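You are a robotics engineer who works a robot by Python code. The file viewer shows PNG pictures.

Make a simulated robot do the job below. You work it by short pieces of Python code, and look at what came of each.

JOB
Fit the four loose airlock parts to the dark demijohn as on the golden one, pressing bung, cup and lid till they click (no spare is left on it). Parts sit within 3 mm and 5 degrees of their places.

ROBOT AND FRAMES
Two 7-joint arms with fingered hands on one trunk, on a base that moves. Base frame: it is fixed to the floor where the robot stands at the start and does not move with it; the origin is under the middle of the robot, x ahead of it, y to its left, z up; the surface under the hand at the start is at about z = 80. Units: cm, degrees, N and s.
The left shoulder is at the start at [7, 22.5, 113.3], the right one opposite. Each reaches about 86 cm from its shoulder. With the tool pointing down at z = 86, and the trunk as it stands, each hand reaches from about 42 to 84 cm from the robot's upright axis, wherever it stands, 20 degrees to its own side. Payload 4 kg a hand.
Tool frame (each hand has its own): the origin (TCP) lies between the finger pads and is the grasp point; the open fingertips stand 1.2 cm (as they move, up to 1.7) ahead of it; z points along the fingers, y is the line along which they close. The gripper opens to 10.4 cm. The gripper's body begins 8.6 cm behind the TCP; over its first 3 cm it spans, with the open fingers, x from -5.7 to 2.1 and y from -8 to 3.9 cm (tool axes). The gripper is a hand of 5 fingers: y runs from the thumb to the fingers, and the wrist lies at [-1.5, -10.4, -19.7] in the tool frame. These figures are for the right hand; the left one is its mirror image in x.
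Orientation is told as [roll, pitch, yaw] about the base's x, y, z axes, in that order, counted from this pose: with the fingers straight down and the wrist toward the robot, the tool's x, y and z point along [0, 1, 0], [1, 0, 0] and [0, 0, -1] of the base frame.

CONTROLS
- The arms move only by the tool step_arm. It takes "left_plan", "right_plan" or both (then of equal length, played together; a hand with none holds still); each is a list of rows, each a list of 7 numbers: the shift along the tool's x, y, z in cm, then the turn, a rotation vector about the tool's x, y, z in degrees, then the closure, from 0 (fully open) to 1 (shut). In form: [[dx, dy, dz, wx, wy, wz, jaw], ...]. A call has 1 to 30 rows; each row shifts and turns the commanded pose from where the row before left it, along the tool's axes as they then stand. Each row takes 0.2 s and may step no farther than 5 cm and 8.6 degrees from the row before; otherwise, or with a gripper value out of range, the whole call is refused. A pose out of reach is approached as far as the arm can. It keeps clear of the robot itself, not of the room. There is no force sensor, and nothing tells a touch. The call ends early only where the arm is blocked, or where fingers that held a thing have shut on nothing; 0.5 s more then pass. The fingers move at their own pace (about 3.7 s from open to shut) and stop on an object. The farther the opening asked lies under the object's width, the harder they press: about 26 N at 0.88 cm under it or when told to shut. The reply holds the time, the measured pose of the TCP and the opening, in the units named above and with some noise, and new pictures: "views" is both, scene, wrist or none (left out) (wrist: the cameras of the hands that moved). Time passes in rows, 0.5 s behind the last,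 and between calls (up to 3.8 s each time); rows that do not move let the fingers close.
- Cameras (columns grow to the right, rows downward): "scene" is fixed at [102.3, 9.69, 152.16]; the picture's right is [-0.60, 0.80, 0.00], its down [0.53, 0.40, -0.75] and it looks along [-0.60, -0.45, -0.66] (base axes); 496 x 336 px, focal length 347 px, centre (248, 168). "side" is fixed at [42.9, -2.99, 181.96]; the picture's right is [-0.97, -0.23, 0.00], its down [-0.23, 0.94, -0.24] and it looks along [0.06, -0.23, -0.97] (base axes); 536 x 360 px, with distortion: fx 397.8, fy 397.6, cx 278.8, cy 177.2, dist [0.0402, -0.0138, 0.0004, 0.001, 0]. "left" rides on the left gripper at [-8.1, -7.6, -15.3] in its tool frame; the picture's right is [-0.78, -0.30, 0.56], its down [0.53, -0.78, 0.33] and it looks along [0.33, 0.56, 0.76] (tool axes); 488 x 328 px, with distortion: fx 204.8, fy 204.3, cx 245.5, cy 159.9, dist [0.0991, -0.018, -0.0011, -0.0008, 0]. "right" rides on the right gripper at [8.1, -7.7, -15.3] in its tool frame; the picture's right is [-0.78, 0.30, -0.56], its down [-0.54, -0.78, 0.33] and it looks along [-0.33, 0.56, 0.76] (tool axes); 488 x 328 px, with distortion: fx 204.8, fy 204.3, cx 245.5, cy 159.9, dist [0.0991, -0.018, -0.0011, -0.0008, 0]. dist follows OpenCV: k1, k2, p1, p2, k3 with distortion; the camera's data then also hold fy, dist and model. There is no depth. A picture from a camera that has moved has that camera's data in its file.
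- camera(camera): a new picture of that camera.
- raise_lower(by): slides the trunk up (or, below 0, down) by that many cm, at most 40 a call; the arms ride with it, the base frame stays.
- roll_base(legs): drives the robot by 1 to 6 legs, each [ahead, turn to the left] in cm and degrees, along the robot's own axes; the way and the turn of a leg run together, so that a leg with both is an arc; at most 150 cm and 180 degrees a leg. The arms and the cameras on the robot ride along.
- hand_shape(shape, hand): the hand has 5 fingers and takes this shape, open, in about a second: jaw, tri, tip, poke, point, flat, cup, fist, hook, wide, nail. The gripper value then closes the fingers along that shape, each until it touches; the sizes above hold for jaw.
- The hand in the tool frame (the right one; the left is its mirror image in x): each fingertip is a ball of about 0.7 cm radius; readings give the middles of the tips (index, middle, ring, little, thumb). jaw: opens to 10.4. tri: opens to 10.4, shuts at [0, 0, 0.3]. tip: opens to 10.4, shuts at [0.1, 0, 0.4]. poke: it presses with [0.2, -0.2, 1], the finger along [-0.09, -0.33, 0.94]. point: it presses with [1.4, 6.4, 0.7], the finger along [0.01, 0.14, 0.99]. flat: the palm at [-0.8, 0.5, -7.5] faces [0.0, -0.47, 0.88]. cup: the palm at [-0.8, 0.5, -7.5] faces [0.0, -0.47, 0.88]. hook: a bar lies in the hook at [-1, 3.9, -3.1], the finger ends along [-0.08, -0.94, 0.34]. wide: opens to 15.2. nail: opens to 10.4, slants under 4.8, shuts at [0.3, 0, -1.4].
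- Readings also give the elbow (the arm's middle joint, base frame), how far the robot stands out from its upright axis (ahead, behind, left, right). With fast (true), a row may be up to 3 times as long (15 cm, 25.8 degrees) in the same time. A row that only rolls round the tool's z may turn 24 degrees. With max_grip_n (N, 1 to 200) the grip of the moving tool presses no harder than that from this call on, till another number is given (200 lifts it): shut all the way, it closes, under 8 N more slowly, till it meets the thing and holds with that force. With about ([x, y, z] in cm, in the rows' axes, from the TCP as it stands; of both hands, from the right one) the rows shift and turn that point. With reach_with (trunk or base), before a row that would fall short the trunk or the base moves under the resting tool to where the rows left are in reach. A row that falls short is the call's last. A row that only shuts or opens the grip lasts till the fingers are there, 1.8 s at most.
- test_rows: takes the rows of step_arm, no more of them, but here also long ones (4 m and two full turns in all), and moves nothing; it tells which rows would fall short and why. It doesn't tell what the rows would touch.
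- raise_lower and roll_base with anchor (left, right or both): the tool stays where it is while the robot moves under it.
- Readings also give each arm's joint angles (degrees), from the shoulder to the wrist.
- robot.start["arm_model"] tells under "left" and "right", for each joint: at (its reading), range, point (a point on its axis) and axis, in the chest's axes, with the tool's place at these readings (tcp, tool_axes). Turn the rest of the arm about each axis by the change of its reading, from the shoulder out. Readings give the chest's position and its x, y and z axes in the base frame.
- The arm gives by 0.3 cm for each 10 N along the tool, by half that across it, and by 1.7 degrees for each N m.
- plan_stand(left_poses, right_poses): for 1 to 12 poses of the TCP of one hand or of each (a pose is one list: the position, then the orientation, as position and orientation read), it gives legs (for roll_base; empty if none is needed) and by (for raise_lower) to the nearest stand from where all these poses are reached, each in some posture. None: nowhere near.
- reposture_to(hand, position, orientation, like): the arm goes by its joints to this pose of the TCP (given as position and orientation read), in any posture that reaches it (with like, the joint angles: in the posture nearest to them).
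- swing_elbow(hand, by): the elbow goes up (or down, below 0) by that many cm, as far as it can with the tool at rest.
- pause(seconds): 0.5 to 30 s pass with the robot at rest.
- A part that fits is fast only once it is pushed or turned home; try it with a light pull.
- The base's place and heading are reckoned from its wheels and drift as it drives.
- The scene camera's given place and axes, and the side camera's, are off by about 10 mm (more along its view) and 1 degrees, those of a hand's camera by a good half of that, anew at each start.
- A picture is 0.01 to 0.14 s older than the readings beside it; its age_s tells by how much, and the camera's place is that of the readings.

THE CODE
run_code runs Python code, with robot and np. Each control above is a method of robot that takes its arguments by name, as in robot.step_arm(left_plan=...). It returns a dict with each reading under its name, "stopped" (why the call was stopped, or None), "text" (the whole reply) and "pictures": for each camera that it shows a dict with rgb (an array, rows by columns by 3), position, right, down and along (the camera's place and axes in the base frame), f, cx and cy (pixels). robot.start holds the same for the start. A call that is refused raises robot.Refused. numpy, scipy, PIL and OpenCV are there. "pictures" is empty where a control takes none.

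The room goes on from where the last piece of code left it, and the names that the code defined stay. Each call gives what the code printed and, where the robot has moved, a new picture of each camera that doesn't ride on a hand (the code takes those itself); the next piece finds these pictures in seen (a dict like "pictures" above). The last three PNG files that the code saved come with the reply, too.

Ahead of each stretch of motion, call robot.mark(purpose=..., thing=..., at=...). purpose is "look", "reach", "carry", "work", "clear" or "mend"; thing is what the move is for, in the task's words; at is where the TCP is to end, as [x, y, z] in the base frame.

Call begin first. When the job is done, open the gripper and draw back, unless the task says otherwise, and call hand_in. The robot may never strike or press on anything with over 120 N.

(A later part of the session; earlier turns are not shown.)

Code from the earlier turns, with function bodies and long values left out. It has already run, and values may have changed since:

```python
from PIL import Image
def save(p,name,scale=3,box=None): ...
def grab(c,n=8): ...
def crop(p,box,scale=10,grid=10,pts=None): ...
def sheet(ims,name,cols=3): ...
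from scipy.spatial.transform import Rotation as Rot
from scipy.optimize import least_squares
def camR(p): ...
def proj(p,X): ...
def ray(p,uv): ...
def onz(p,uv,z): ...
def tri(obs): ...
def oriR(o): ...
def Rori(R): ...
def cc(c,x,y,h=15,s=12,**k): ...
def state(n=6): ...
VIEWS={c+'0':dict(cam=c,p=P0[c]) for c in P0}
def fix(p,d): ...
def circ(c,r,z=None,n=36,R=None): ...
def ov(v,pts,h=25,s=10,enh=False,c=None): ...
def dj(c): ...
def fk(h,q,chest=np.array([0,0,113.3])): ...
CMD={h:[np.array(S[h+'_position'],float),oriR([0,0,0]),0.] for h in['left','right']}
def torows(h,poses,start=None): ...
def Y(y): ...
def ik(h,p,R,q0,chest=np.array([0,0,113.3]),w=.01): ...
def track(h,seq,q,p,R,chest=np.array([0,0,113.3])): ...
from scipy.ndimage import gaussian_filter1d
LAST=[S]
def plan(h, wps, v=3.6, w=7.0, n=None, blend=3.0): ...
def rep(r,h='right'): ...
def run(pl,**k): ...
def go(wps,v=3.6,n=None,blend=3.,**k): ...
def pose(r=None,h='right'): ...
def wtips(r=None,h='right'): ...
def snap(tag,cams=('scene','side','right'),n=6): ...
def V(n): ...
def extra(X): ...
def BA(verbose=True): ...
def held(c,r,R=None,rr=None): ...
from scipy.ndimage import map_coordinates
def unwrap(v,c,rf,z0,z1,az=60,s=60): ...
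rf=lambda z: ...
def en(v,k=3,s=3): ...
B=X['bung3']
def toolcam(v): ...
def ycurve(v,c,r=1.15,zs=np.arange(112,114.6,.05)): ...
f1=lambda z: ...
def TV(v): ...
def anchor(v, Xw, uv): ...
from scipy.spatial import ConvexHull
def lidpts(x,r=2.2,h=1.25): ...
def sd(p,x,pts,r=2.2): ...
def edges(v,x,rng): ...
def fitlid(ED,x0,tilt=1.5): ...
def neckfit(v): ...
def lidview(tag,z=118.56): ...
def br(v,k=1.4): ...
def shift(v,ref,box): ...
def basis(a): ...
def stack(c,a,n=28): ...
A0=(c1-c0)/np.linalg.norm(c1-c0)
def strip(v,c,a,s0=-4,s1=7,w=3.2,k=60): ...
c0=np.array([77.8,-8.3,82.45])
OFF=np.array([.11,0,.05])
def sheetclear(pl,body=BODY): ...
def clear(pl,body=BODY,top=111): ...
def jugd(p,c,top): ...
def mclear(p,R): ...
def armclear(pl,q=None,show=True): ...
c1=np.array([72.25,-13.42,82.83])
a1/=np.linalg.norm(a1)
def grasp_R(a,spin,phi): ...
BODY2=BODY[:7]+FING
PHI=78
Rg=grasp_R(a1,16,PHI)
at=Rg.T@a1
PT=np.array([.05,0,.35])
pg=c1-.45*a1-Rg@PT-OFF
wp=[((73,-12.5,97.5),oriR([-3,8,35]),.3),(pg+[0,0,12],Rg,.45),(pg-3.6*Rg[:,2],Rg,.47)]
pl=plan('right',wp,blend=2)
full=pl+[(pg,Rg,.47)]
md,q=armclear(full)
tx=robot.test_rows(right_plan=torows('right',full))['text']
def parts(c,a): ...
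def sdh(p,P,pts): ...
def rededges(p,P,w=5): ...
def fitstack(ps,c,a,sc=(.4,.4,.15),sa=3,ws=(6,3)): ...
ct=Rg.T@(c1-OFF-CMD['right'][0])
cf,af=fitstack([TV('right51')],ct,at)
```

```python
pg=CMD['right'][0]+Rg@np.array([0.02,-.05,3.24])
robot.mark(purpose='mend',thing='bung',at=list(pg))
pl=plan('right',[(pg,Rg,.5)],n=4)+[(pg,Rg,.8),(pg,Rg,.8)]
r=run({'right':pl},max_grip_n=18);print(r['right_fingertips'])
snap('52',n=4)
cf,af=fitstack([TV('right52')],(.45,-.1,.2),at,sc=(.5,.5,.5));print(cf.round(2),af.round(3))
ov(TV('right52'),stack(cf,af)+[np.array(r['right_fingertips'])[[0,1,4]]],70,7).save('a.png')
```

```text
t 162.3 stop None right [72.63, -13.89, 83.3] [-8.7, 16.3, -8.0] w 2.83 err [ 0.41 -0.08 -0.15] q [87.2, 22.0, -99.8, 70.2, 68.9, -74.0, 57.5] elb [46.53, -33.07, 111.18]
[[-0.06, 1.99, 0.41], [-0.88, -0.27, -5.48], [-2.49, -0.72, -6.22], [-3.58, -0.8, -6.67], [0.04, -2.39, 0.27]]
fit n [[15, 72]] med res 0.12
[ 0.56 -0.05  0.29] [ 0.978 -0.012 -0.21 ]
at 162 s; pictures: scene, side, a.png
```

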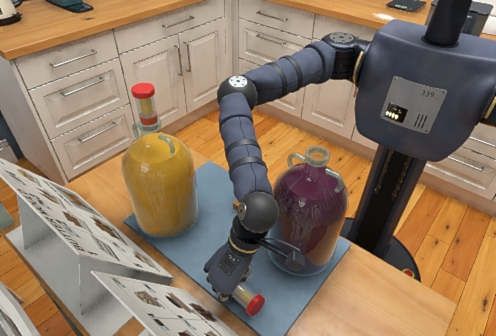

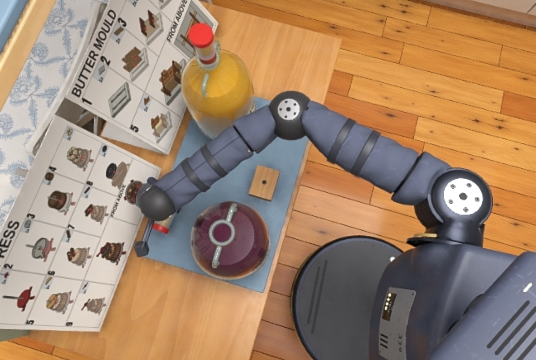

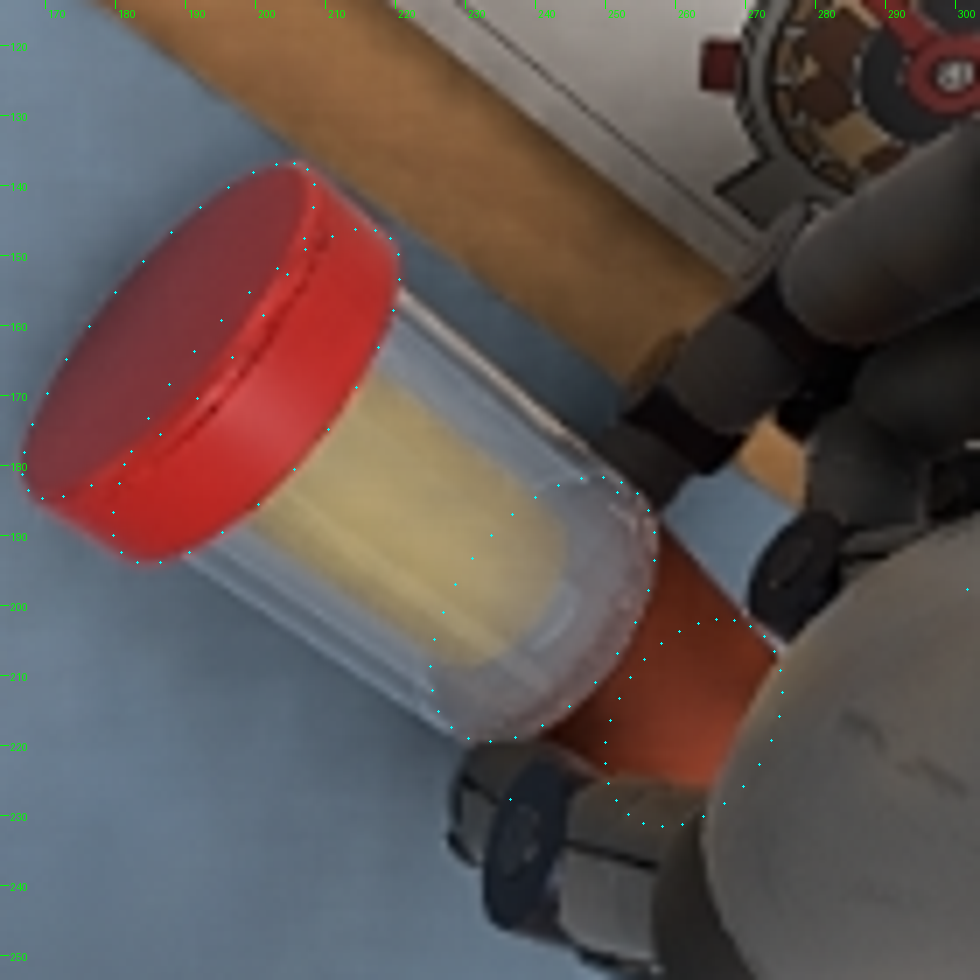

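```python
robot.mark(purpose='mend',thing='bung',at=list(pg+[0,0,2]))
r=run({'right':[(pg+[0,0,z],Rg,.82) for z in(.4,1.1,2)]},max_grip_n=26);print(r['right_fingertips'])
snap('53',n=4)
cf,af=fitstack([TV('right53')],cf,af,sc=(.5,.5,.5));print(cf.round(2),af.round(3))
ov(TV('right53'),stack(cf,af)+[np.array(r['right_fingertips'])[[0,1,4]]],70,7).save('a.png')
```

```text
t 163.4 stop None right [72.39, -13.92, 85.51] [-8.7, 16.3, -8.0] w 2.57 err [ 0.17 -0.11  0.06] q [88.8, 22.7, -98.7, 71.4, 69.8, -76.1, 57.0] elb [46.6, -33.64, 112.42]
[[-0.06, 1.99, 0.41], [-0.89, -0.2, -5.89], [-2.53, -0.45, -6.68], [-3.65, -0.5, -7.12], [-0.01, -2.26, 0.28]]
fit n [[26, 72]] med res 0.22
[0.57 0.22 0.74] [ 0.983 -0.044 -0.176]
at 163 s; pictures: scene, side, a.png
```

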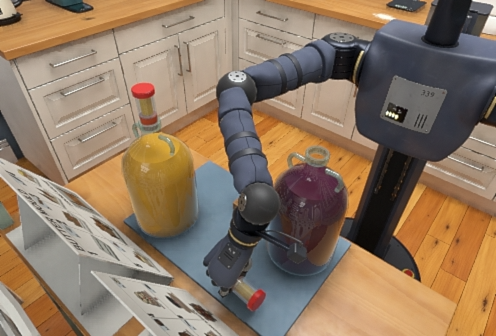

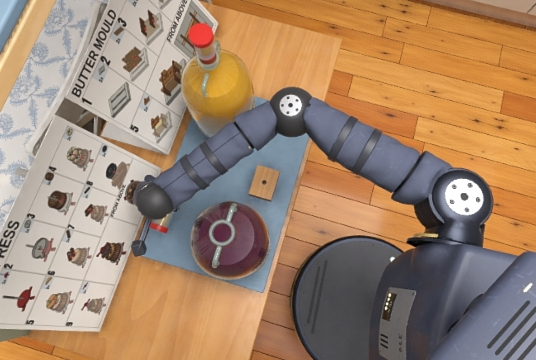

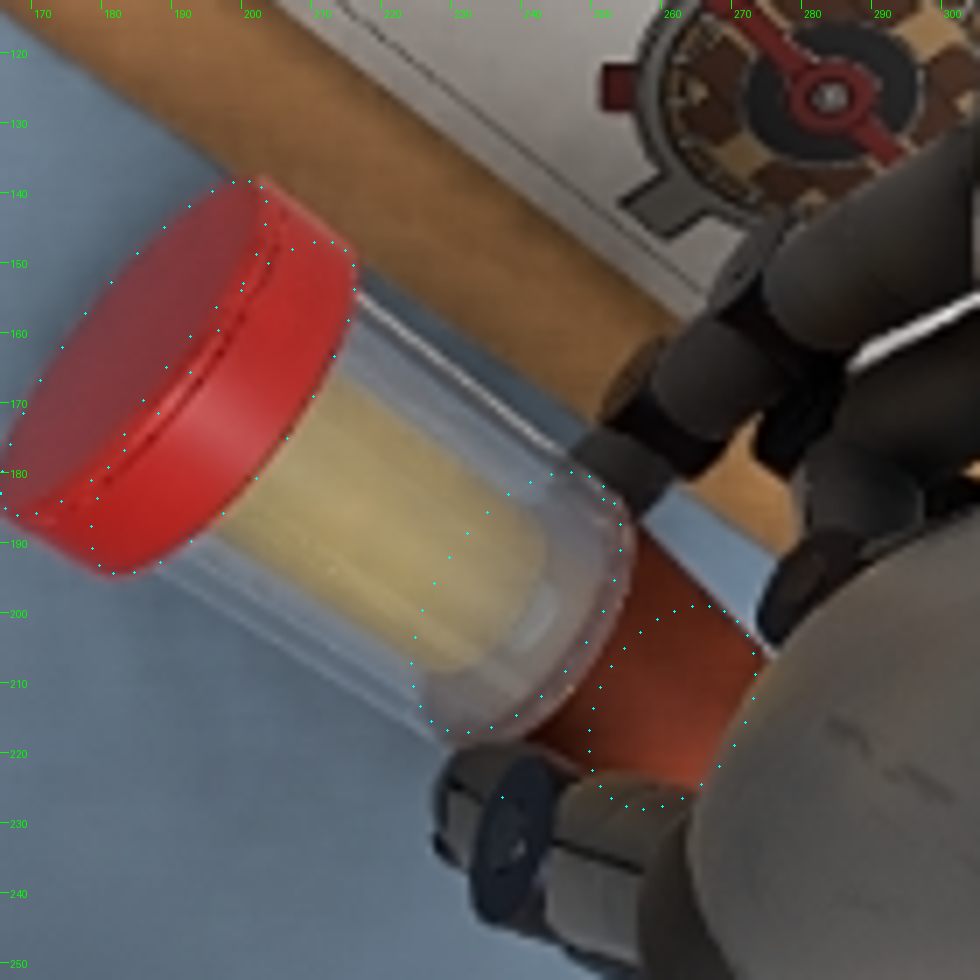

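```python
RF=oriR([81,0,40]);pH=np.array([53.85,-8.55,117.0])
wp=[((72,-13.5,102),Rg,.82),((67,-11,114),oriR([15,8,10]),.82),((60,-9,118),oriR([50,2,30]),.82),(pH,RF,.82)]
pl=plan('right',wp,v=3.0,w=6,blend=3);print(len(pl));clear(pl,BODY2);md,q=armclear(pl)
tx=robot.test_rows(right_plan=torows('right',pl))['text'];print(tx)
if tx.startswith('every') and min(md)>2:
    robot.mark(purpose='mend',thing='bung',at=list(pH))
    r=run({'right':pl});print(r['right_fingertips'])
    snap('54',n=5)
    cf,af=fitstack([TV('right54')],cf,af,sc=(.3,.3,.3));print(cf.round(2),af.round(3),(RF@af).round(3))
    cw,aw=fitstack([V('scene54'),V('side54')],pH+RF@cf,RF@af,sc=(1,1,1),ws=(4,3,3));print(cw.round(2),aw.round(3))
    sheet([strip('scene54',cw,aw,k=70),strip(TV('right54'),cf,af,k=70),ov('side54',stack(cw,aw),32,7)],'a.png',3)
    save(V('right54'),'b.png',2)
```

```text
25
dark [7.5, 5.9, 6.2, 5.5, 4.2, 7.2, 6.6, 5.7, 4.9, 5.5, 4.4, 3.9, 3.9, 3.7, 5.2, 5.9, 7.7]
gold [16.5, 7.2, 13.7, 16.2, 16.3, 19.9, 19.2, 19.9, 19.3, 19.6, 18.2, 17.8, 16.7, 16.7, 17.2, 16.2, 16.0]
forearm dark/gold [4.6 7.2] q [ 68.  52. -50.  99. 145. -59.  28.] elb [ 36. -47. 106.] e 0.00
every row is in reach
right fingertips at the last pose, as now bent (base frame): [[55.4, -7.1, 117.0], [57.8, -13.4, 117.1], [58.3, -14.2, 115.6], [58.6, -14.8, 114.5], [52.2, -10.0, 117.0]]
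t 168.7 stop None right [54.12, -8.72, 117.04] [80.9, 0.1, 40.4] w 2.59 err [ 0.27 -0.17  0.04] q [68.4, 51.5, -50.4, 98.6, 145.0, -60.1, 27.3] elb [35.86, -47.54, 106.44]
[[-0.06, 1.99, 0.41], [-0.89, -0.2, -5.89], [-2.53, -0.45, -6.68], [-3.65, -0.5, -7.12], [-0.01, -2.26, 0.28]]
fit n [[28, 72]] med res 0.28
[0.64 0.24 0.67] [ 0.978 -0.019 -0.206] [ 0.018 -0.051  0.999]
fit n [[6, 72], [24, 71]] med res 0.28
[ 53.46  -8.1  117.55] [ 0.083 -0.064  0.994]
at 169 s; pictures: scene, side, a.png, b.png
```

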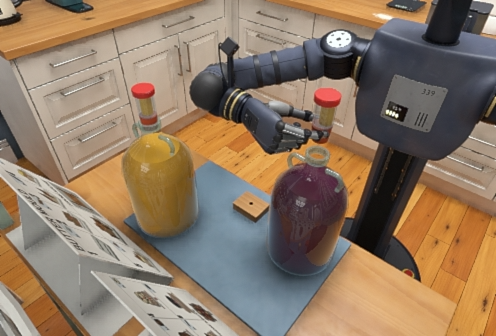

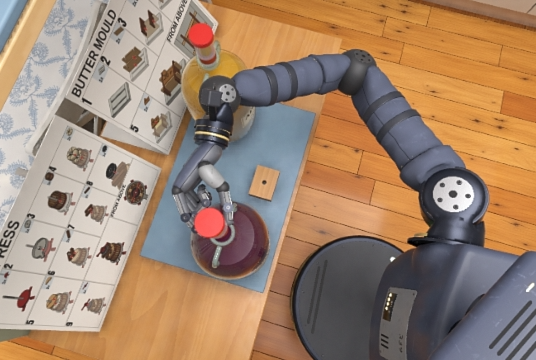

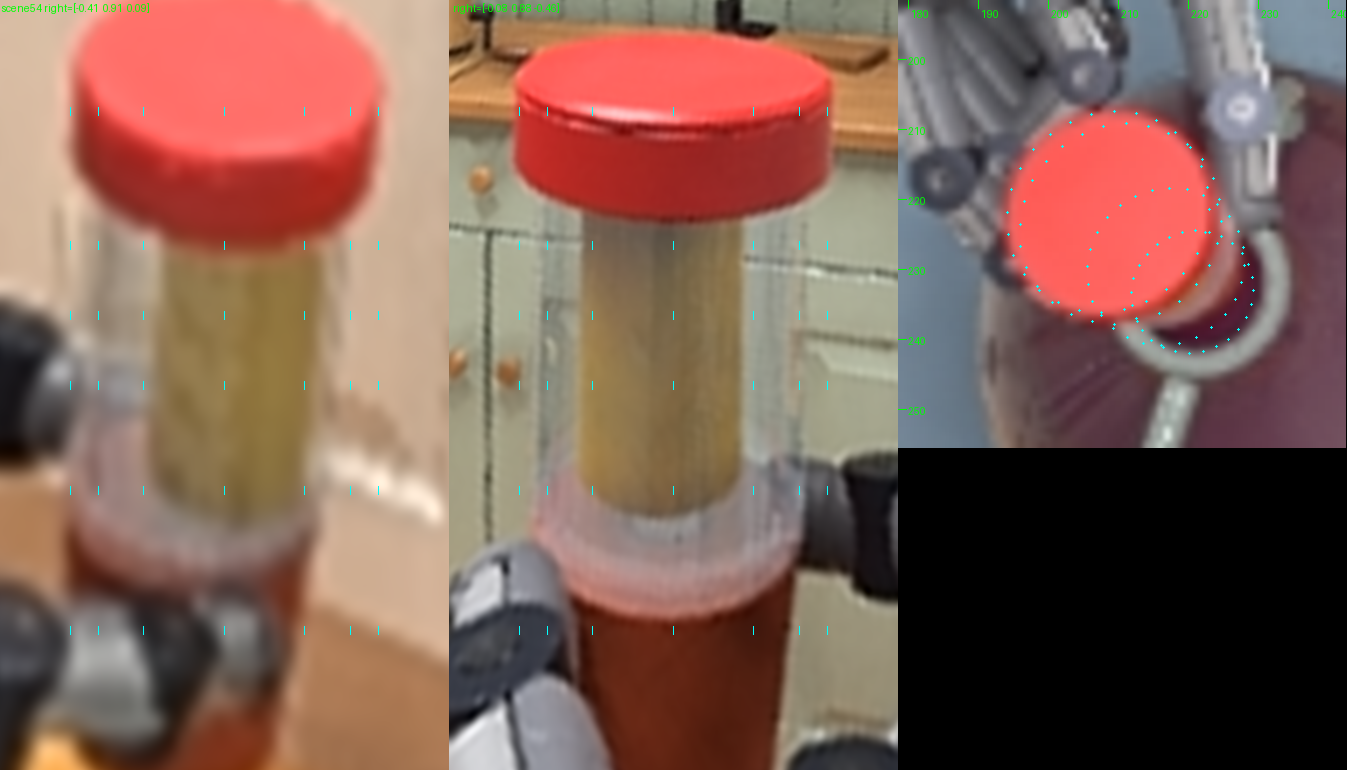

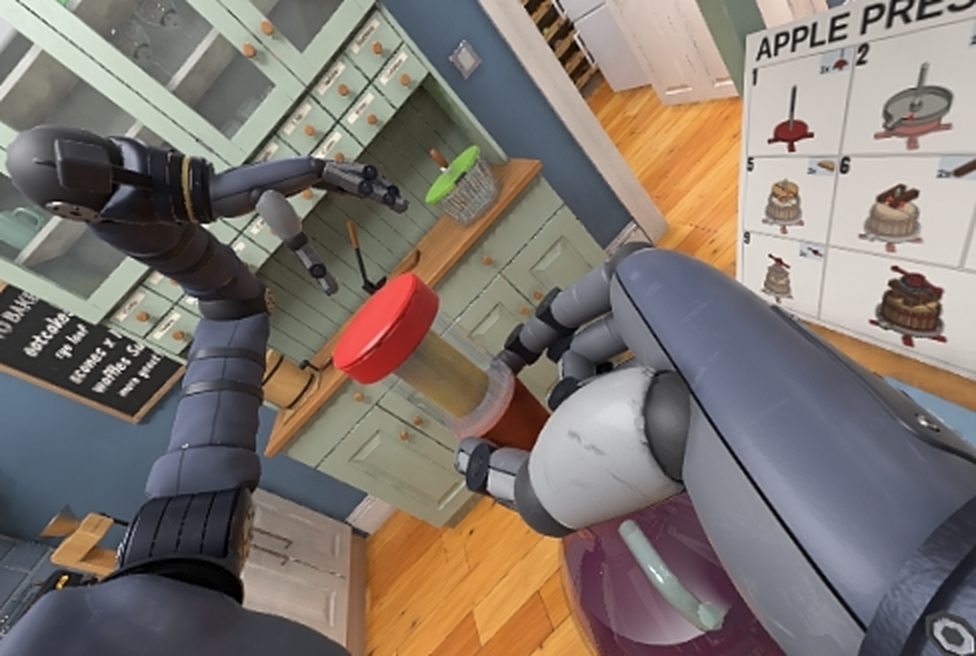

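```python
def centre(p,c,a,s0,s1,rf_,chan=None,rng=.9):
    a=a/np.linalg.norm(a);u=np.cross(a,p['position']-c);u/=np.linalg.norm(u)
    ss=np.arange(s0,s1,.05);us=np.arange(-3.6,3.6,.02);Sg,U=np.meshgrid(ss,us,indexing='ij')
    uv=proj(p,(c+Sg[...,None]*a+U[...,None]*u).reshape(-1,3))
    im=np.stack([map_coordinates(p['rgbf'][...,j],[uv[:,1],uv[:,0]],order=3).reshape(U.shape) for j in range(3)],-1)
    g=gaussian_filter1d(im@np.array(chan,float),3,axis=1,order=1);best=(-1e9,)
    for k in np.arange(.92,1.09,.01):
        for o in np.arange(-rng,rng,.02):
            iL=np.round((o-k*rf_(ss)+3.6)/.02).astype(int);iR=np.round((o+k*rf_(ss)+3.6)/.02).astype(int)
            sc=g[np.arange(len(ss)),iL].mean()-g[np.arange(len(ss)),iR].mean()
            if sc>best[0]:best=(sc,o,k)
    return best[1],best[2],u
def measure(tag,c,a,show=True):
    ps=V('scene'+tag);p_,Rr=pose(VIEWS['right'+tag]['r']);ph=TV('right'+tag)
    ph['position']=Rr@ph['position']
    for k in('right','down','along'):ph[k]=Rr@ph[k]
    ch=Rr@CF;c=np.array(c,float);a=np.array(a,float)
    for it in range(3):
        M=[];b=[];o0=[]
        for p,cc_ in((ps,c),(ph,ch)):
            ol,kl,u=centre(p,cc_,a,5.0,5.8,lambda s:2.2+0*s,(.6,-1,-.6));ob,kb,_=centre(p,cc_,a,-.7,-.1,lambda s:1.84+.107*s,(0,-1,-.5))
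            if p is ph: ob,kb,_=centre(p,cc_,a,-.25,.15,lambda s:1.83+0*s,(1,-1,0),.4)
            M.append(u);b.append((ol-ob)/5.7);o0.append(ob+.3*b[-1])
        M=np.array(M+[a]);a=a+np.linalg.solve(M,b+[0]);a/=np.linalg.norm(a);c=c+M[0]*o0[0];ch=ch+M[1]*o0[1]
    ob=[centre(p,cc_,a,1.2,3.2,lambda s:1.15+0*s,(.3,.3,-1)) for p,cc_ in((ps,c),(ph,ch))]
    off=np.linalg.solve(np.array([ob[0][2],ob[1][2],a]),[ob[0][0],ob[1][0],0])
    print('axis',a.round(3),'c',c.round(2),'in hand',(Rr.T@ch).round(2),(Rr.T@a).round(3),'bell',[np.round(o[:2],2).tolist() for o in ob],'off',off.round(2),'|%.2f|'%np.linalg.norm(off))
    if show:sheet([strip(ps,c,a,k=75),strip(ph,ch,a,k=75)],'a.png',2)
    return c,a,off,Rr.T@ch
CF=np.array([.56,-.05,.3])
cw,aw,boff,chh=measure('54',[53.7,-8.45,117.6],RF@af)
```

```text
axis [0.027 0.006 1.   ] c [ 53.72  -8.49 117.6 ] in hand [ 0.56 -0.08  0.32] [ 0.985  0.022 -0.17 ] bell [[0.44, 0.99], [-0.1, 0.97]] off [-0.19  0.4   0.  ] |0.44|
at 169 s; pictures: a.png
```

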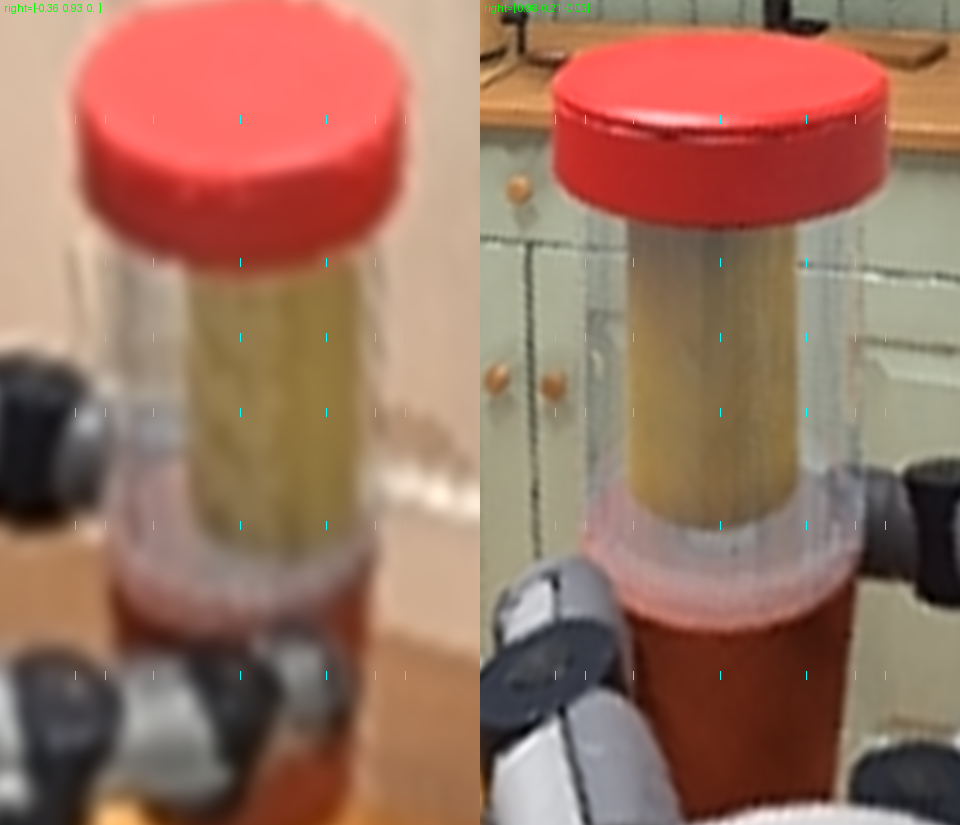

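```python
def simroll(chi,p=.45):
    al=np.radians(2*chi);Bc=np.array([p,0.]);d=.002
    while al<np.radians(90+chi):
        e=p*np.array([np.cos(al),np.sin(al)])-Bc;e/=np.linalg.norm(e);Bc=Bc+p*d*np.array([-e[1],e[0]]);al+=d
    return np.linalg.norm(Bc)
print([(c,round(simroll(c),2)) for c in(5,10,15,20,25,30,40)])
RF=Rot.from_rotvec(np.cross(aw,[0,0,1])).as_matrix()@RF;print(Rori(RF))
def tilt(az,t): 
    ax=np.array([-np.sin(np.radians(az)),np.cos(np.radians(az)),0])
    return (pH+[0,0,2.5*min(abs(t)/30,1)],Rot.from_rotvec(ax*t,degrees=True).as_matrix()@RF,.82)
def bellhand(tag):
    p=TV('right'+tag);a=AF.copy();c=CF.copy()
    for i in range(2):
        ol,_,u=centre(p,c,a,5.0,5.8,lambda s:2.2+0*s,(.6,-1,-.6));a=a+u*ol/5.9;c=c+u*ol*.5/5.9;a/=np.linalg.norm(a)
    print(tag,'bell low/high',[round(centre(p,c,a,s,s+.6,lambda s:1.15+0*s,(.3,.3,-1))[0],2) for s in(.7,3.0)],a.round(3));return strip(p,c,a,-1,7,2.6,75)
AF=np.array([.985,.022,-.17]);CF=chh
full=[tilt(0,t) for t in range(0,51,5)];clear(full,BODY2);md,q=armclear(full)
tx=robot.test_rows(right_plan=torows('right',full))['text'];print(tx)
if tx.startswith('every') and min(md)>2:
    robot.mark(purpose='mend',thing='yellow bell',at=list(full[-1][0]))
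    r=run({'right':[tilt(0,t) for t in(3,8,14,18,21)]});snap('55',cams=('right',),n=3)
    sheet([bellhand('54'),bellhand('55')],'a.png',2)
```

```text
[(5, np.float64(0.33)), (10, np.float64(0.2)), (15, np.float64(0.14)), (20, np.float64(0.13)), (25, np.float64(0.16)), (30, np.float64(0.19)), (40, np.float64(0.27))]
[80.29058816 -1.39128575 40.00861369]
dark [19.9, 15.3, 9.6, 3.9, 1.3, 4.4, 6.6, 3.7, 4.9, 5.6, 2.5, 4.0, 1.7, 3.5, 4.7, 3.8, 7.2]
gold [13.1, 7.1, 13.9, 18.7, 23.4, 22.1, 23.1, 27.5, 27.3, 26.3, 26.3, 25.7, 24.8, 24.3, 23.2, 21.0, 18.0]
forearm dark/gold [15.4  7.2] q [ 72.  55. -59. 101. 158. -58.  66.] elb [ 35. -49. 108.] e 0.00
every row is in reach
right fingertips at the last pose, as now bent (base frame): [[54.9, -7.1, 118.5], [56.6, -13.4, 116.8], [55.8, -14.3, 115.4], [55.2, -14.8, 114.4], [52.8, -10.0, 120.9]]
t 170.1 stop None right [54.06, -8.8, 118.75] [94.1, 14.7, 41.7] w 2.57 err [ 0.21 -0.25  0.  ] q [66.9, 50.5, -48.0, 98.2, 146.0, -62.0, 46.5] elb [36.04, -46.94, 105.94]
54 bell low/high [np.float64(-0.1), np.float64(-0.1)] [ 0.985  0.022 -0.17 ]
55 bell low/high [np.float64(0.34), np.float64(0.34)] [ 0.987  0.007 -0.162]
at 170 s; pictures: scene, side, a.png
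```

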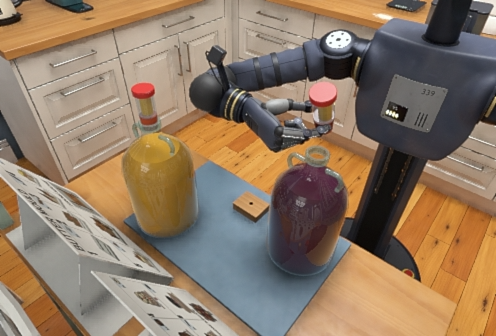

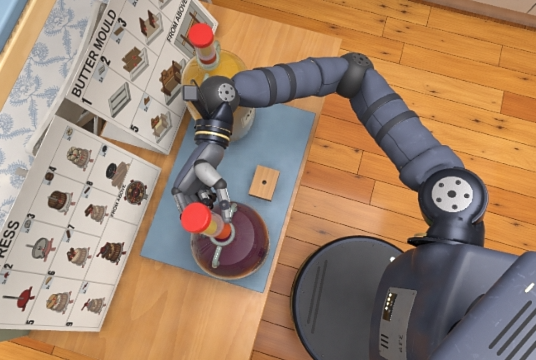

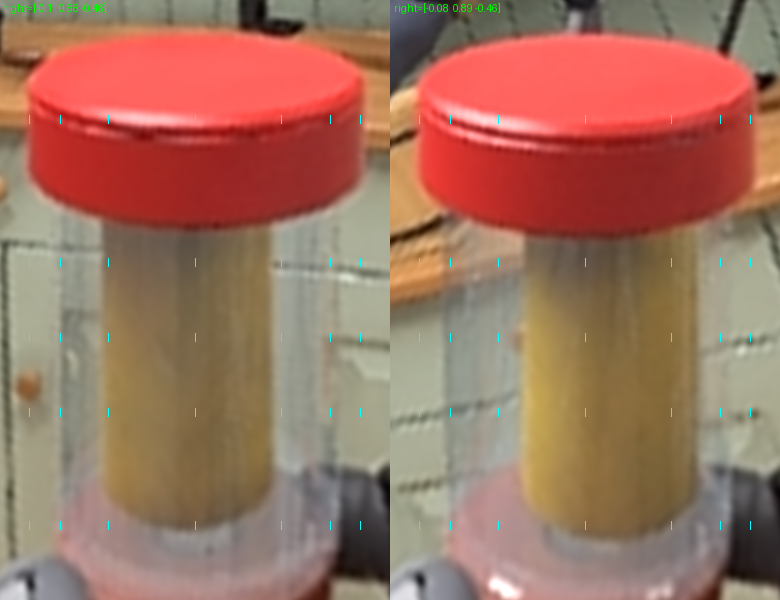

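```python
import inspect
print(LAST[-1]['text'])
snap('56')
sheet([bellhand('56')],'b.png',1)
for c_ in('scene','right'):
    Image.fromarray(np.clip(VIEWS[c_+'56']['p']['rgbf'],0,255).astype(np.uint8)).resize((976*1,656),Image.LANCZOS).save(c_+'.png')
```

```text
time: 170.1
left_position: [53.0, 23.9, 121.08]
left_orientation: [0.0, 0.0, 10.1]
left_width: 10.34
left_shape: jaw
left_fingertips: [[-0.56, 5.74, 0.35], [1.06, 5.97, 0.53], [2.81, 5.92, 0.01], [4.32, 5.64, -1.94], [0.01, -5.93, 0.27]]
left_joint angles: [126.6, 55.3, -79.3, 112.8, -89.0, 104.9, -114.5]
left_elbow: [31.67, 48.2, 125.89]
right_position: [54.06, -8.8, 118.75]
right_orientation: [94.1, 14.7, 41.7]
right_width: 2.57
right_shape: tip
right_fingertips: [[-0.06, 1.99, 0.41], [-0.89, -0.2, -5.89], [-2.53, -0.45, -6.68], [-3.65, -0.5, -7.12], [-0.13, -2.33, 0.38]]
right_joint angles: [66.9, 50.5, -48.0, 98.2, 146.0, -62.0, 46.5]
right_elbow: [36.04, -46.94, 105.94]
right joints allow a turn about the tool's z of: [100.0, -140.0]
trunk travel left (down, up): [-62.8, 31.2]
robot x, y, heading: [7.99, 0.17, -0.0]
stands out: [56.4, 27.0, 55.6, 55.0]
chest position: [8.3, 0.04, 113.49]
chest axes: [[1.0, -0.0013, -0.0002], [0.0013, 1.0, 0.0001], [0.0002, -0.0001, 1.0]]
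56 bell low/high [np.float64(0.34), np.float64(0.34)] [ 0.987  0.007 -0.162]
at 170 s; pictures: b.png, scene.png, right.png
```

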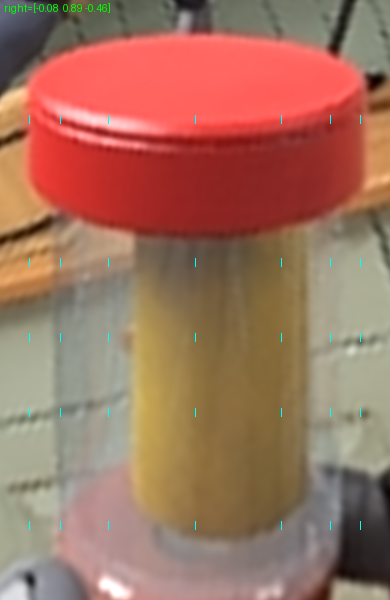

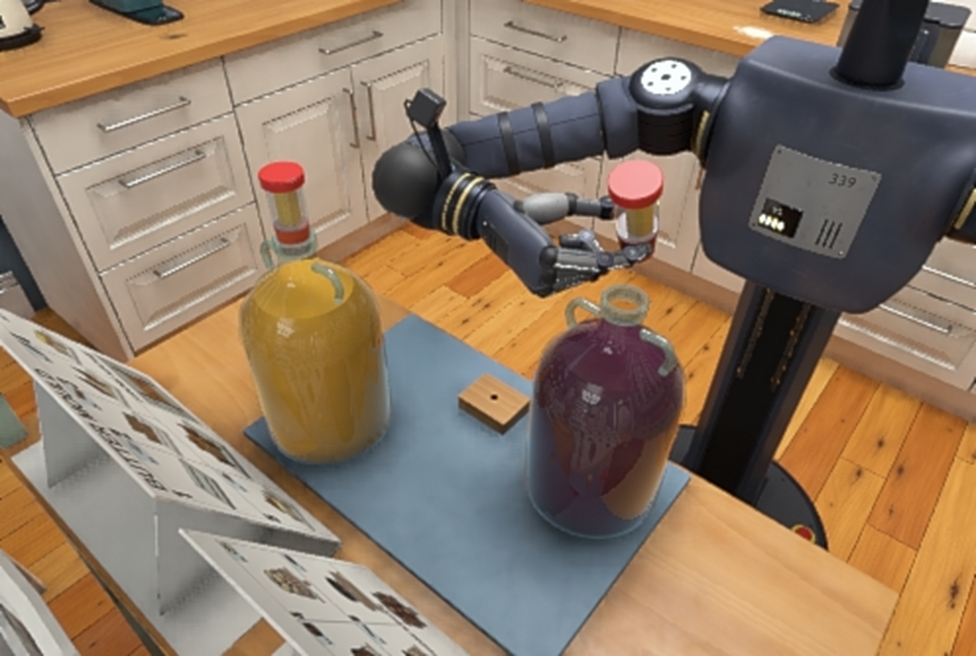

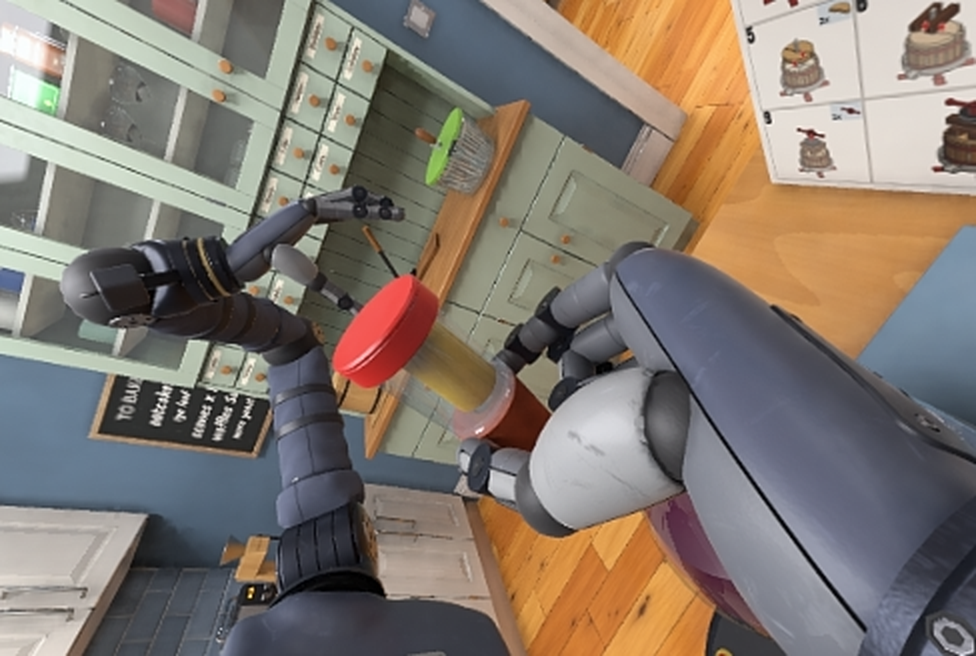

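```python
p_,Rr=pose(LAST[-1]);print(p_,OFF)
c0=p_+OFF+Rr@CF;a0=Rr@AF
print(c0,a0)
c1,a1,off,ch=measure('56',c0,a0)
offU=RF@(Rr.T@off);print('upright equivalent',offU.round(2),np.degrees(np.arctan2(offU[1],offU[0])))
for az in(215,230,245):
    pl=plan('right',[tilt(az,22)],v=2,w=6)
    clear(pl,BODY2);armclear(pl)
    print(robot.test_rows(right_plan=torows('right',pl))['text'][:300])
```

```text
[ 54.06  -8.8  118.75] [0.11 0.   0.05]
[ 54.04041213  -8.54794712 119.38489513] [ 0.35937987 -0.00123155  0.93298103]
axis [0.334 0.04  0.942] c [ 54.13  -8.73 119.35] in hand [ 0.56 -0.08  0.32] [ 0.992  0.028 -0.122] bell [[0.48, 0.99], [0.34, 1.02]] off [ 0.19  0.64 -0.09] |0.67|
upright equivalent [ 0.21  0.64 -0.02] 71.83883306018805
dark [20.3, 15.5, 10.7, 5.3, 3.3, 6.9, 7.0, 5.6, 5.7, 6.4, 4.1, 4.4, 3.2, 3.8, 5.2, 5.2, 7.7]
gold [15.4, 7.1, 14.0, 18.9, 23.8, 22.7, 23.2, 27.7, 27.7, 26.7, 26.6, 26.2, 25.3, 24.9, 23.8, 21.5, 18.5]
forearm dark/gold [15.6  7.1] q [ 56.  45. -34. 100. 143. -58.   9.] elb [ 36. -45. 101.] e 0.00
every row is in reach
right fingertips at the last pose, as now bent (base frame): [[55.3, -7.2, 119.6], [57.8, -13.4, 119.1], [58.7, -13.9, 117.7], [59.5, -14.3, 116.6], [52.4, -9.8, 117.7]]
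dark [19.5, 14.5, 9.7, 5.2, 3.3, 6.9, 6.5, 5.6, 5.6, 6.3, 4.1, 4.4, 3.2, 3.7, 5.1, 5.2, 7.4]
gold [14.3, 7.1, 13.4, 18.9, 23.8, 22.7, 23.0, 27.7, 27.7, 26.7, 26.6, 26.2, 25.3, 25.0, 23.8, 21.5, 18.5]
forearm dark/gold [14.5  7.2] q [ 53.  44. -33. 100. 146. -57.   9.] elb [ 36. -44. 100.] e 0.00
every row is in reach
right fingertips at the last pose, as now bent (base frame): [[55.3, -7.2, 119.6], [57.9, -13.4, 118.5], [58.7, -13.8, 117.0], [59.4, -14.0, 115.9], [52.4, -9.8, 117.7]]
dark [18.9, 13.6, 8.8, 5.2, 3.2, 6.9, 6.1, 5.6, 5.6, 6.3, 4.1, 4.4, 3.2, 3.7, 5.0, 5.1, 6.7]
gold [13.3, 7.0, 13.1, 18.9, 23.8, 22.7, 22.9, 27.7, 27.7, 26.7, 26.6, 26.2, 25.3, 25.0, 23.8, 21.5, 18.6]
forearm dark/gold [13.7  7.1] q [ 51.  43. -32. 100. 149. -56.  11.] elb [ 36. -44.  99.] e 0.00
every row is in reach
right fingertips at the last pose, as now bent (base frame): [[55.3, -7.2, 119.6], [57.9, -13.2, 117.9], [58.6, -13.6, 116.4], [59.2, -13.7, 115.2], [52.3, -9.8, 117.8]]
at 170 s; pictures: scene, side, a.png
```

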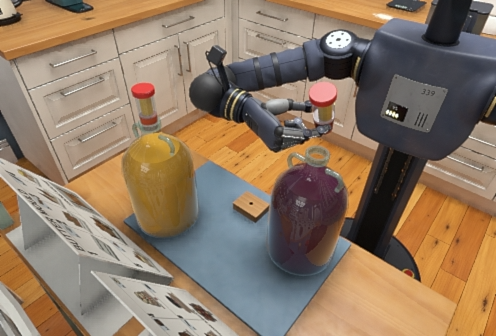

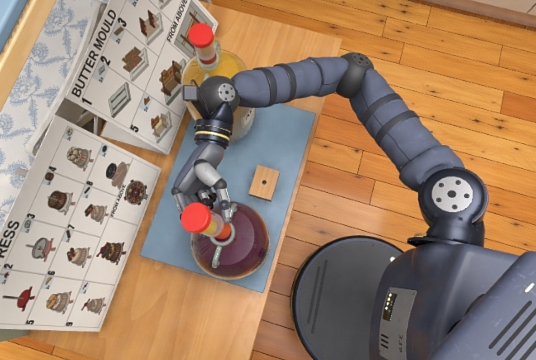

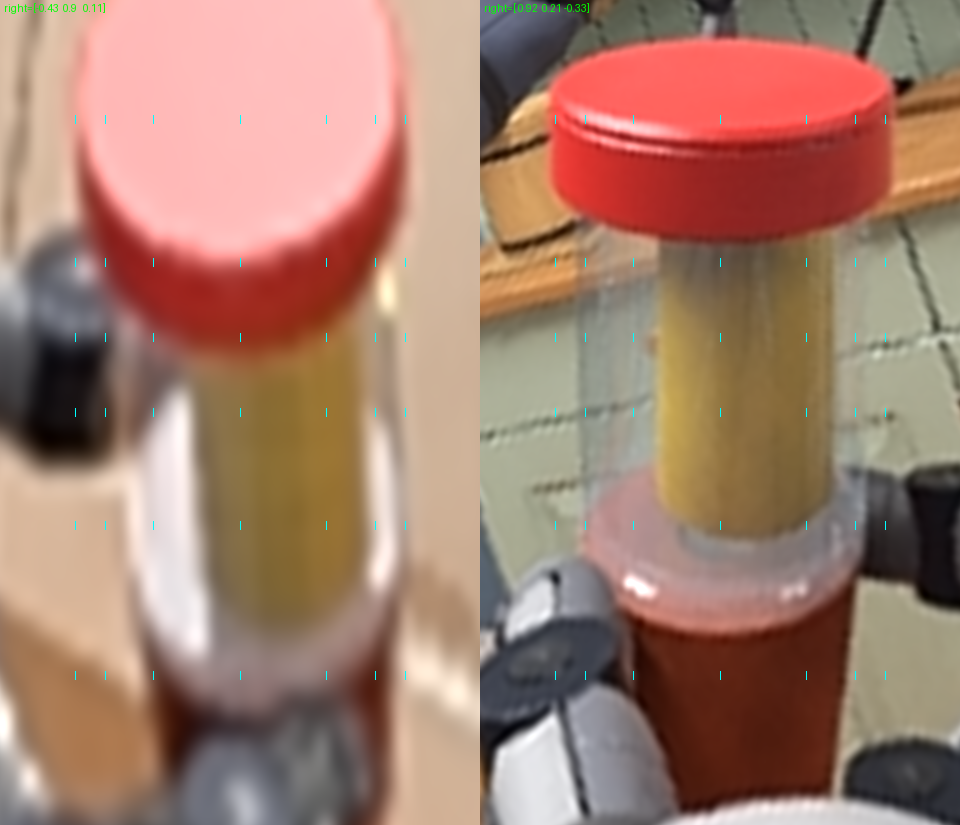

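```python
def tilt2(az,t):
    p,R,j=tilt(az,t);return (pH+[0,0,.6],R,j)
T=tilt2(238,8)
robot.mark(purpose='mend',thing='bell in the airlock cup (centre it)',at=T[0].tolist())
pl=plan('right',[T],v=2,w=5);clear(pl,BODY2);armclear(pl)
r=run({'right':pl})
snap('57')
def meas(tag,show=True):
    p_,Rr=pose(VIEWS['right'+tag]['r'])
    c1,a1,off,ch=measure(tag,p_+OFF+Rr@CF,Rr@AF,show)
    offU=RF@(Rr.T@off);print('upright equivalent',offU.round(2),'az %.0f'%np.degrees(np.arctan2(offU[1],offU[0])))
    return c1,a1,offU
c1,a1,offU=meas('57')
```

```text
dark [20.1, 15.5, 10.1, 5.2, 3.2, 6.9, 6.5, 5.5, 5.5, 5.9, 4.0, 4.3, 3.2, 3.7, 5.1, 5.2, 7.4]
gold [15.3, 7.1, 13.6, 18.9, 23.8, 22.7, 23.0, 27.6, 27.5, 26.4, 26.6, 26.0, 25.3, 24.7, 23.5, 21.4, 18.1]
forearm dark/gold [15.6  7.2] q [ 59.  48. -40. 100. 143. -58.  22.] elb [ 36. -46. 103.] e 0.00
t 172.0 stop None right [54.18, -8.69, 117.52] [82.7, -8.8, 40.1] w 2.54 err [ 0.33 -0.14 -0.08] q [59.1, 47.5, -39.4, 99.5, 142.7, -59.4, 22.5] elb [35.82, -46.01, 102.99]
axis [-0.062 -0.117  0.991] c [ 53.86  -8.35 118.08] in hand [ 0.56 -0.09  0.32] [ 0.984  0.031 -0.176] bell [[0.22, 0.99], [0.34, 1.0]] off [0.27 0.36 0.06] |0.45|
upright equivalent [ 0.27  0.36 -0.  ] az 53
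at 172 s; pictures: scene, side, a.png
```

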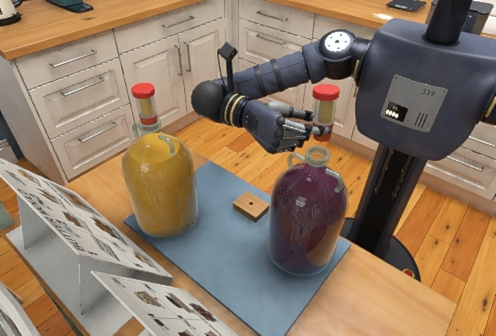

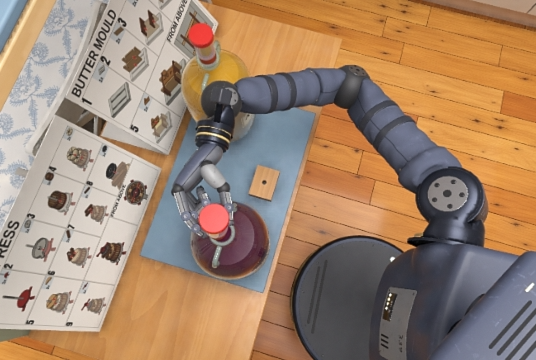

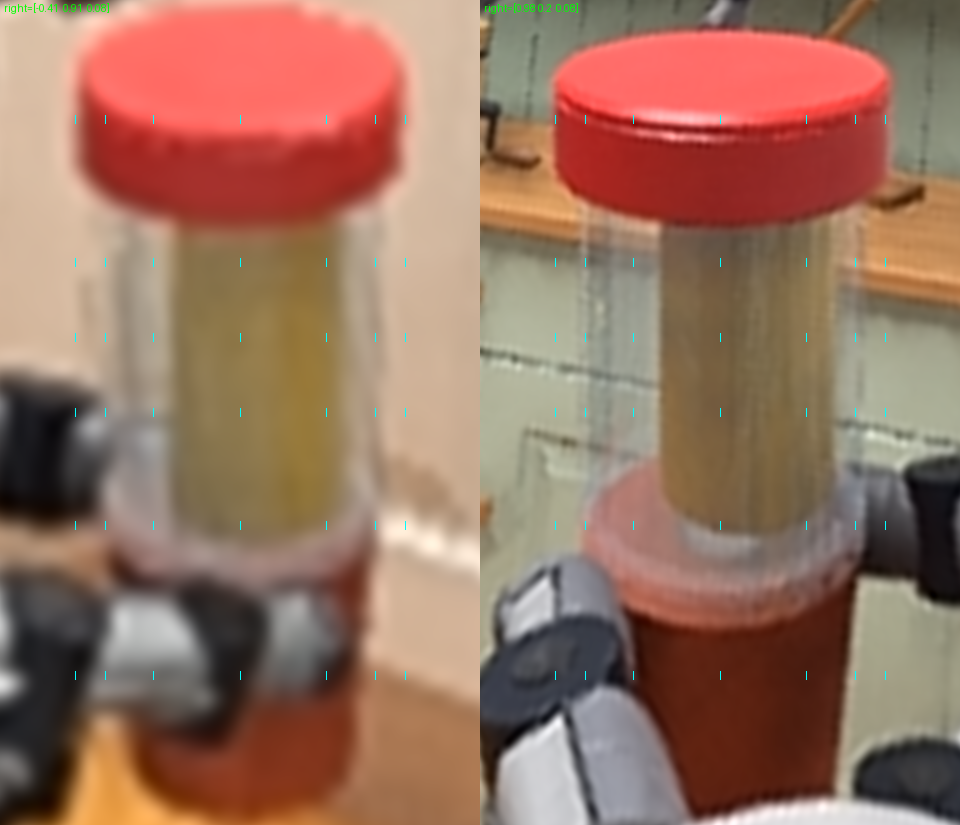

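```python
robot.mark(purpose='mend',thing='bell in the airlock cup (centre it)',at=T[0].tolist())
prev=offU.copy();k=58
for peak in (16,17.5,19,20.5):
    pl=[tilt2(233,peak),tilt2(233,peak-6.5)]
    r=run({'right':pl})
    snap(str(k));print('peak',peak);c1,a1,offU=meas(str(k));k+=1
    if r['stopped'] or np.linalg.norm(offU-prev)>.06: break
print(k)
```

```text
t 172.8 stop None right [54.22, -8.72, 117.56] [82.5, -10.6, 40.2] w 2.55 err [ 0.37 -0.17 -0.04] q [56.8, 45.6, -35.8, 99.3, 140.6, -60.4, 22.3] elb [36.02, -45.52, 101.61]
peak 16
axis [-0.11  -0.16   0.981] c [ 53.87  -8.36 118.12] in hand [ 0.57 -0.1   0.33] [ 0.984 -0.004 -0.181] bell [[0.2, 0.99], [0.34, 1.01]] off [0.27 0.33 0.08] |0.44|
upright equivalent [0.27 0.34 0.01] az 51
t 173.6 stop None right [54.19, -8.76, 117.6] [82.9, -12.2, 40.0] w 2.55 err [ 0.34 -0.21  0.  ] q [55.8, 45.0, -34.8, 99.2, 140.9, -60.3, 20.7] elb [36.06, -45.12, 101.07]
peak 17.5
axis [-0.129 -0.175  0.976] c [ 53.86  -8.48 118.15] in hand [ 0.57 -0.1   0.33] [ 0.985 -0.    -0.175] bell [[0.22, 1.0], [0.32, 1.0]] off [0.24 0.35 0.09] |0.43|
upright equivalent [0.25 0.35 0.01] az 55
t 174.4 stop None right [53.96, -8.69, 117.6] [83.3, -13.7, 39.9] w 2.55 err [ 0.11 -0.14  0.  ] q [54.7, 44.6, -33.8, 99.6, 141.1, -59.9, 19.5] elb [35.92, -44.98, 100.96]
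peak 19
axis [-0.15  -0.173  0.974] c [ 53.71  -8.61 118.13] in hand [ 0.57 -0.12  0.34] [ 0.988  0.012 -0.153] bell [[0.26, 1.0], [0.3, 1.0]] off [0.21 0.38 0.1 ] |0.44|
upright equivalent [0.22 0.38 0.  ] az 60
t 175.3 stop None right [54.1, -8.8, 117.57] [83.5, -15.1, 39.8] w 2.55 err [ 0.25 -0.25 -0.03] q [54.3, 44.5, -34.0, 99.3, 142.3, -59.3, 17.3] elb [36.0, -45.0, 100.66]
peak 20.5
axis [-0.173 -0.19   0.966] c [ 53.79  -8.61 118.11] in hand [ 0.57 -0.1   0.33] [ 0.989  0.006 -0.148] bell [[0.22, 0.97], [0.22, 1.0]] off [0.15 0.3  0.09] |0.35|
upright equivalent [0.16 0.31 0.  ] az 63
62
at 175 s; pictures: scene, side, a.png
```

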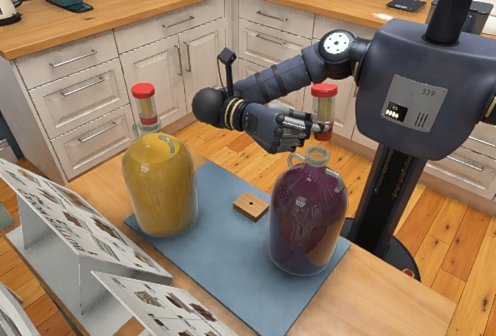

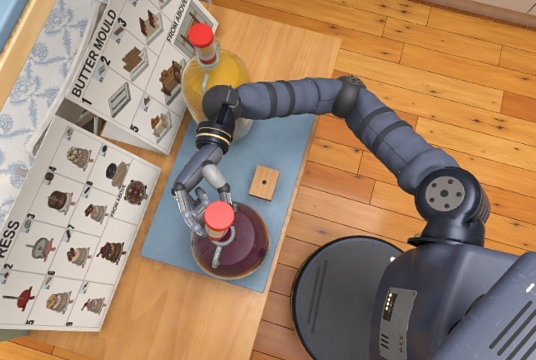

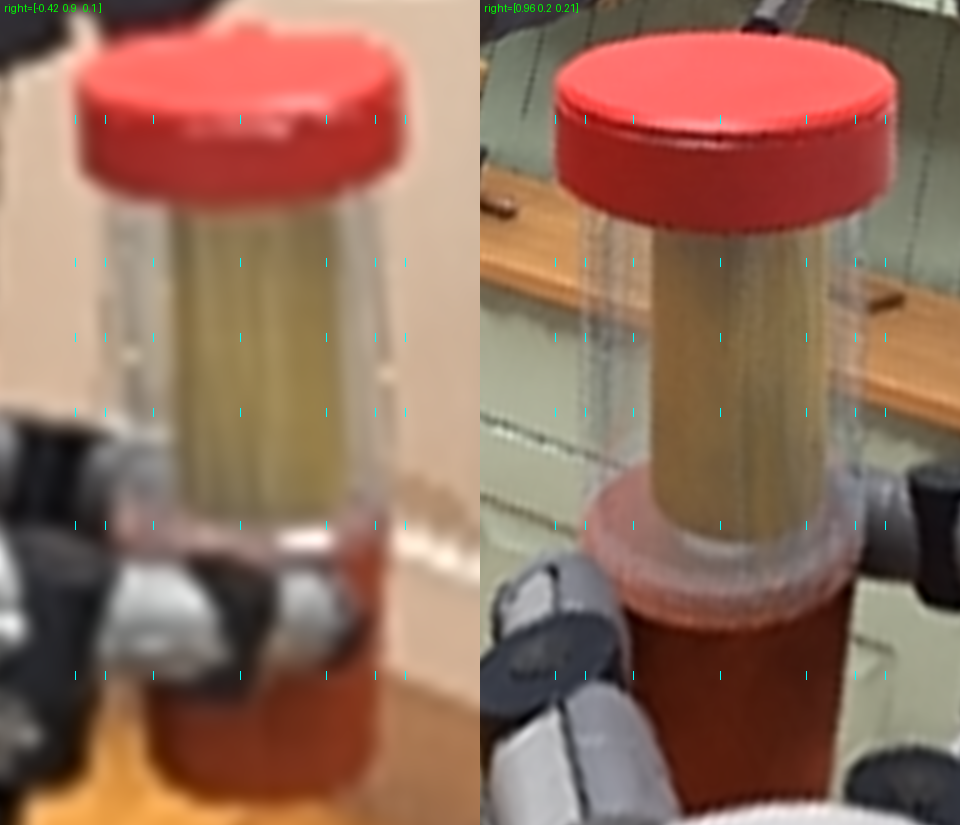

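```python
robot.mark(purpose='mend',thing='bell in the airlock cup (centre it)',at=T[0].tolist())
r=run({'right':[tilt2(247,21),tilt2(247,13.5)]})
snap('62');c1,a1,offU=meas('62')
```

```text
t 176.1 stop None right [54.03, -8.76, 117.54] [86.9, -13.3, 39.2] w 2.55 err [ 0.18 -0.21 -0.06] q [51.8, 42.9, -31.2, 99.8, 141.0, -59.7, 21.2] elb [35.58, -44.03, 99.24]
axis [-0.103 -0.244  0.964] c [ 53.69  -8.48 118.13] in hand [ 0.57 -0.1   0.33] [ 0.984 -0.006 -0.178] bell [[-0.08, 0.97], [0.02, 0.99]] off [ 0.04 -0.07 -0.01] |0.08|
upright equivalent [ 0.04 -0.07 -0.  ] az -63
at 176 s; pictures: scene, side, a.png
```

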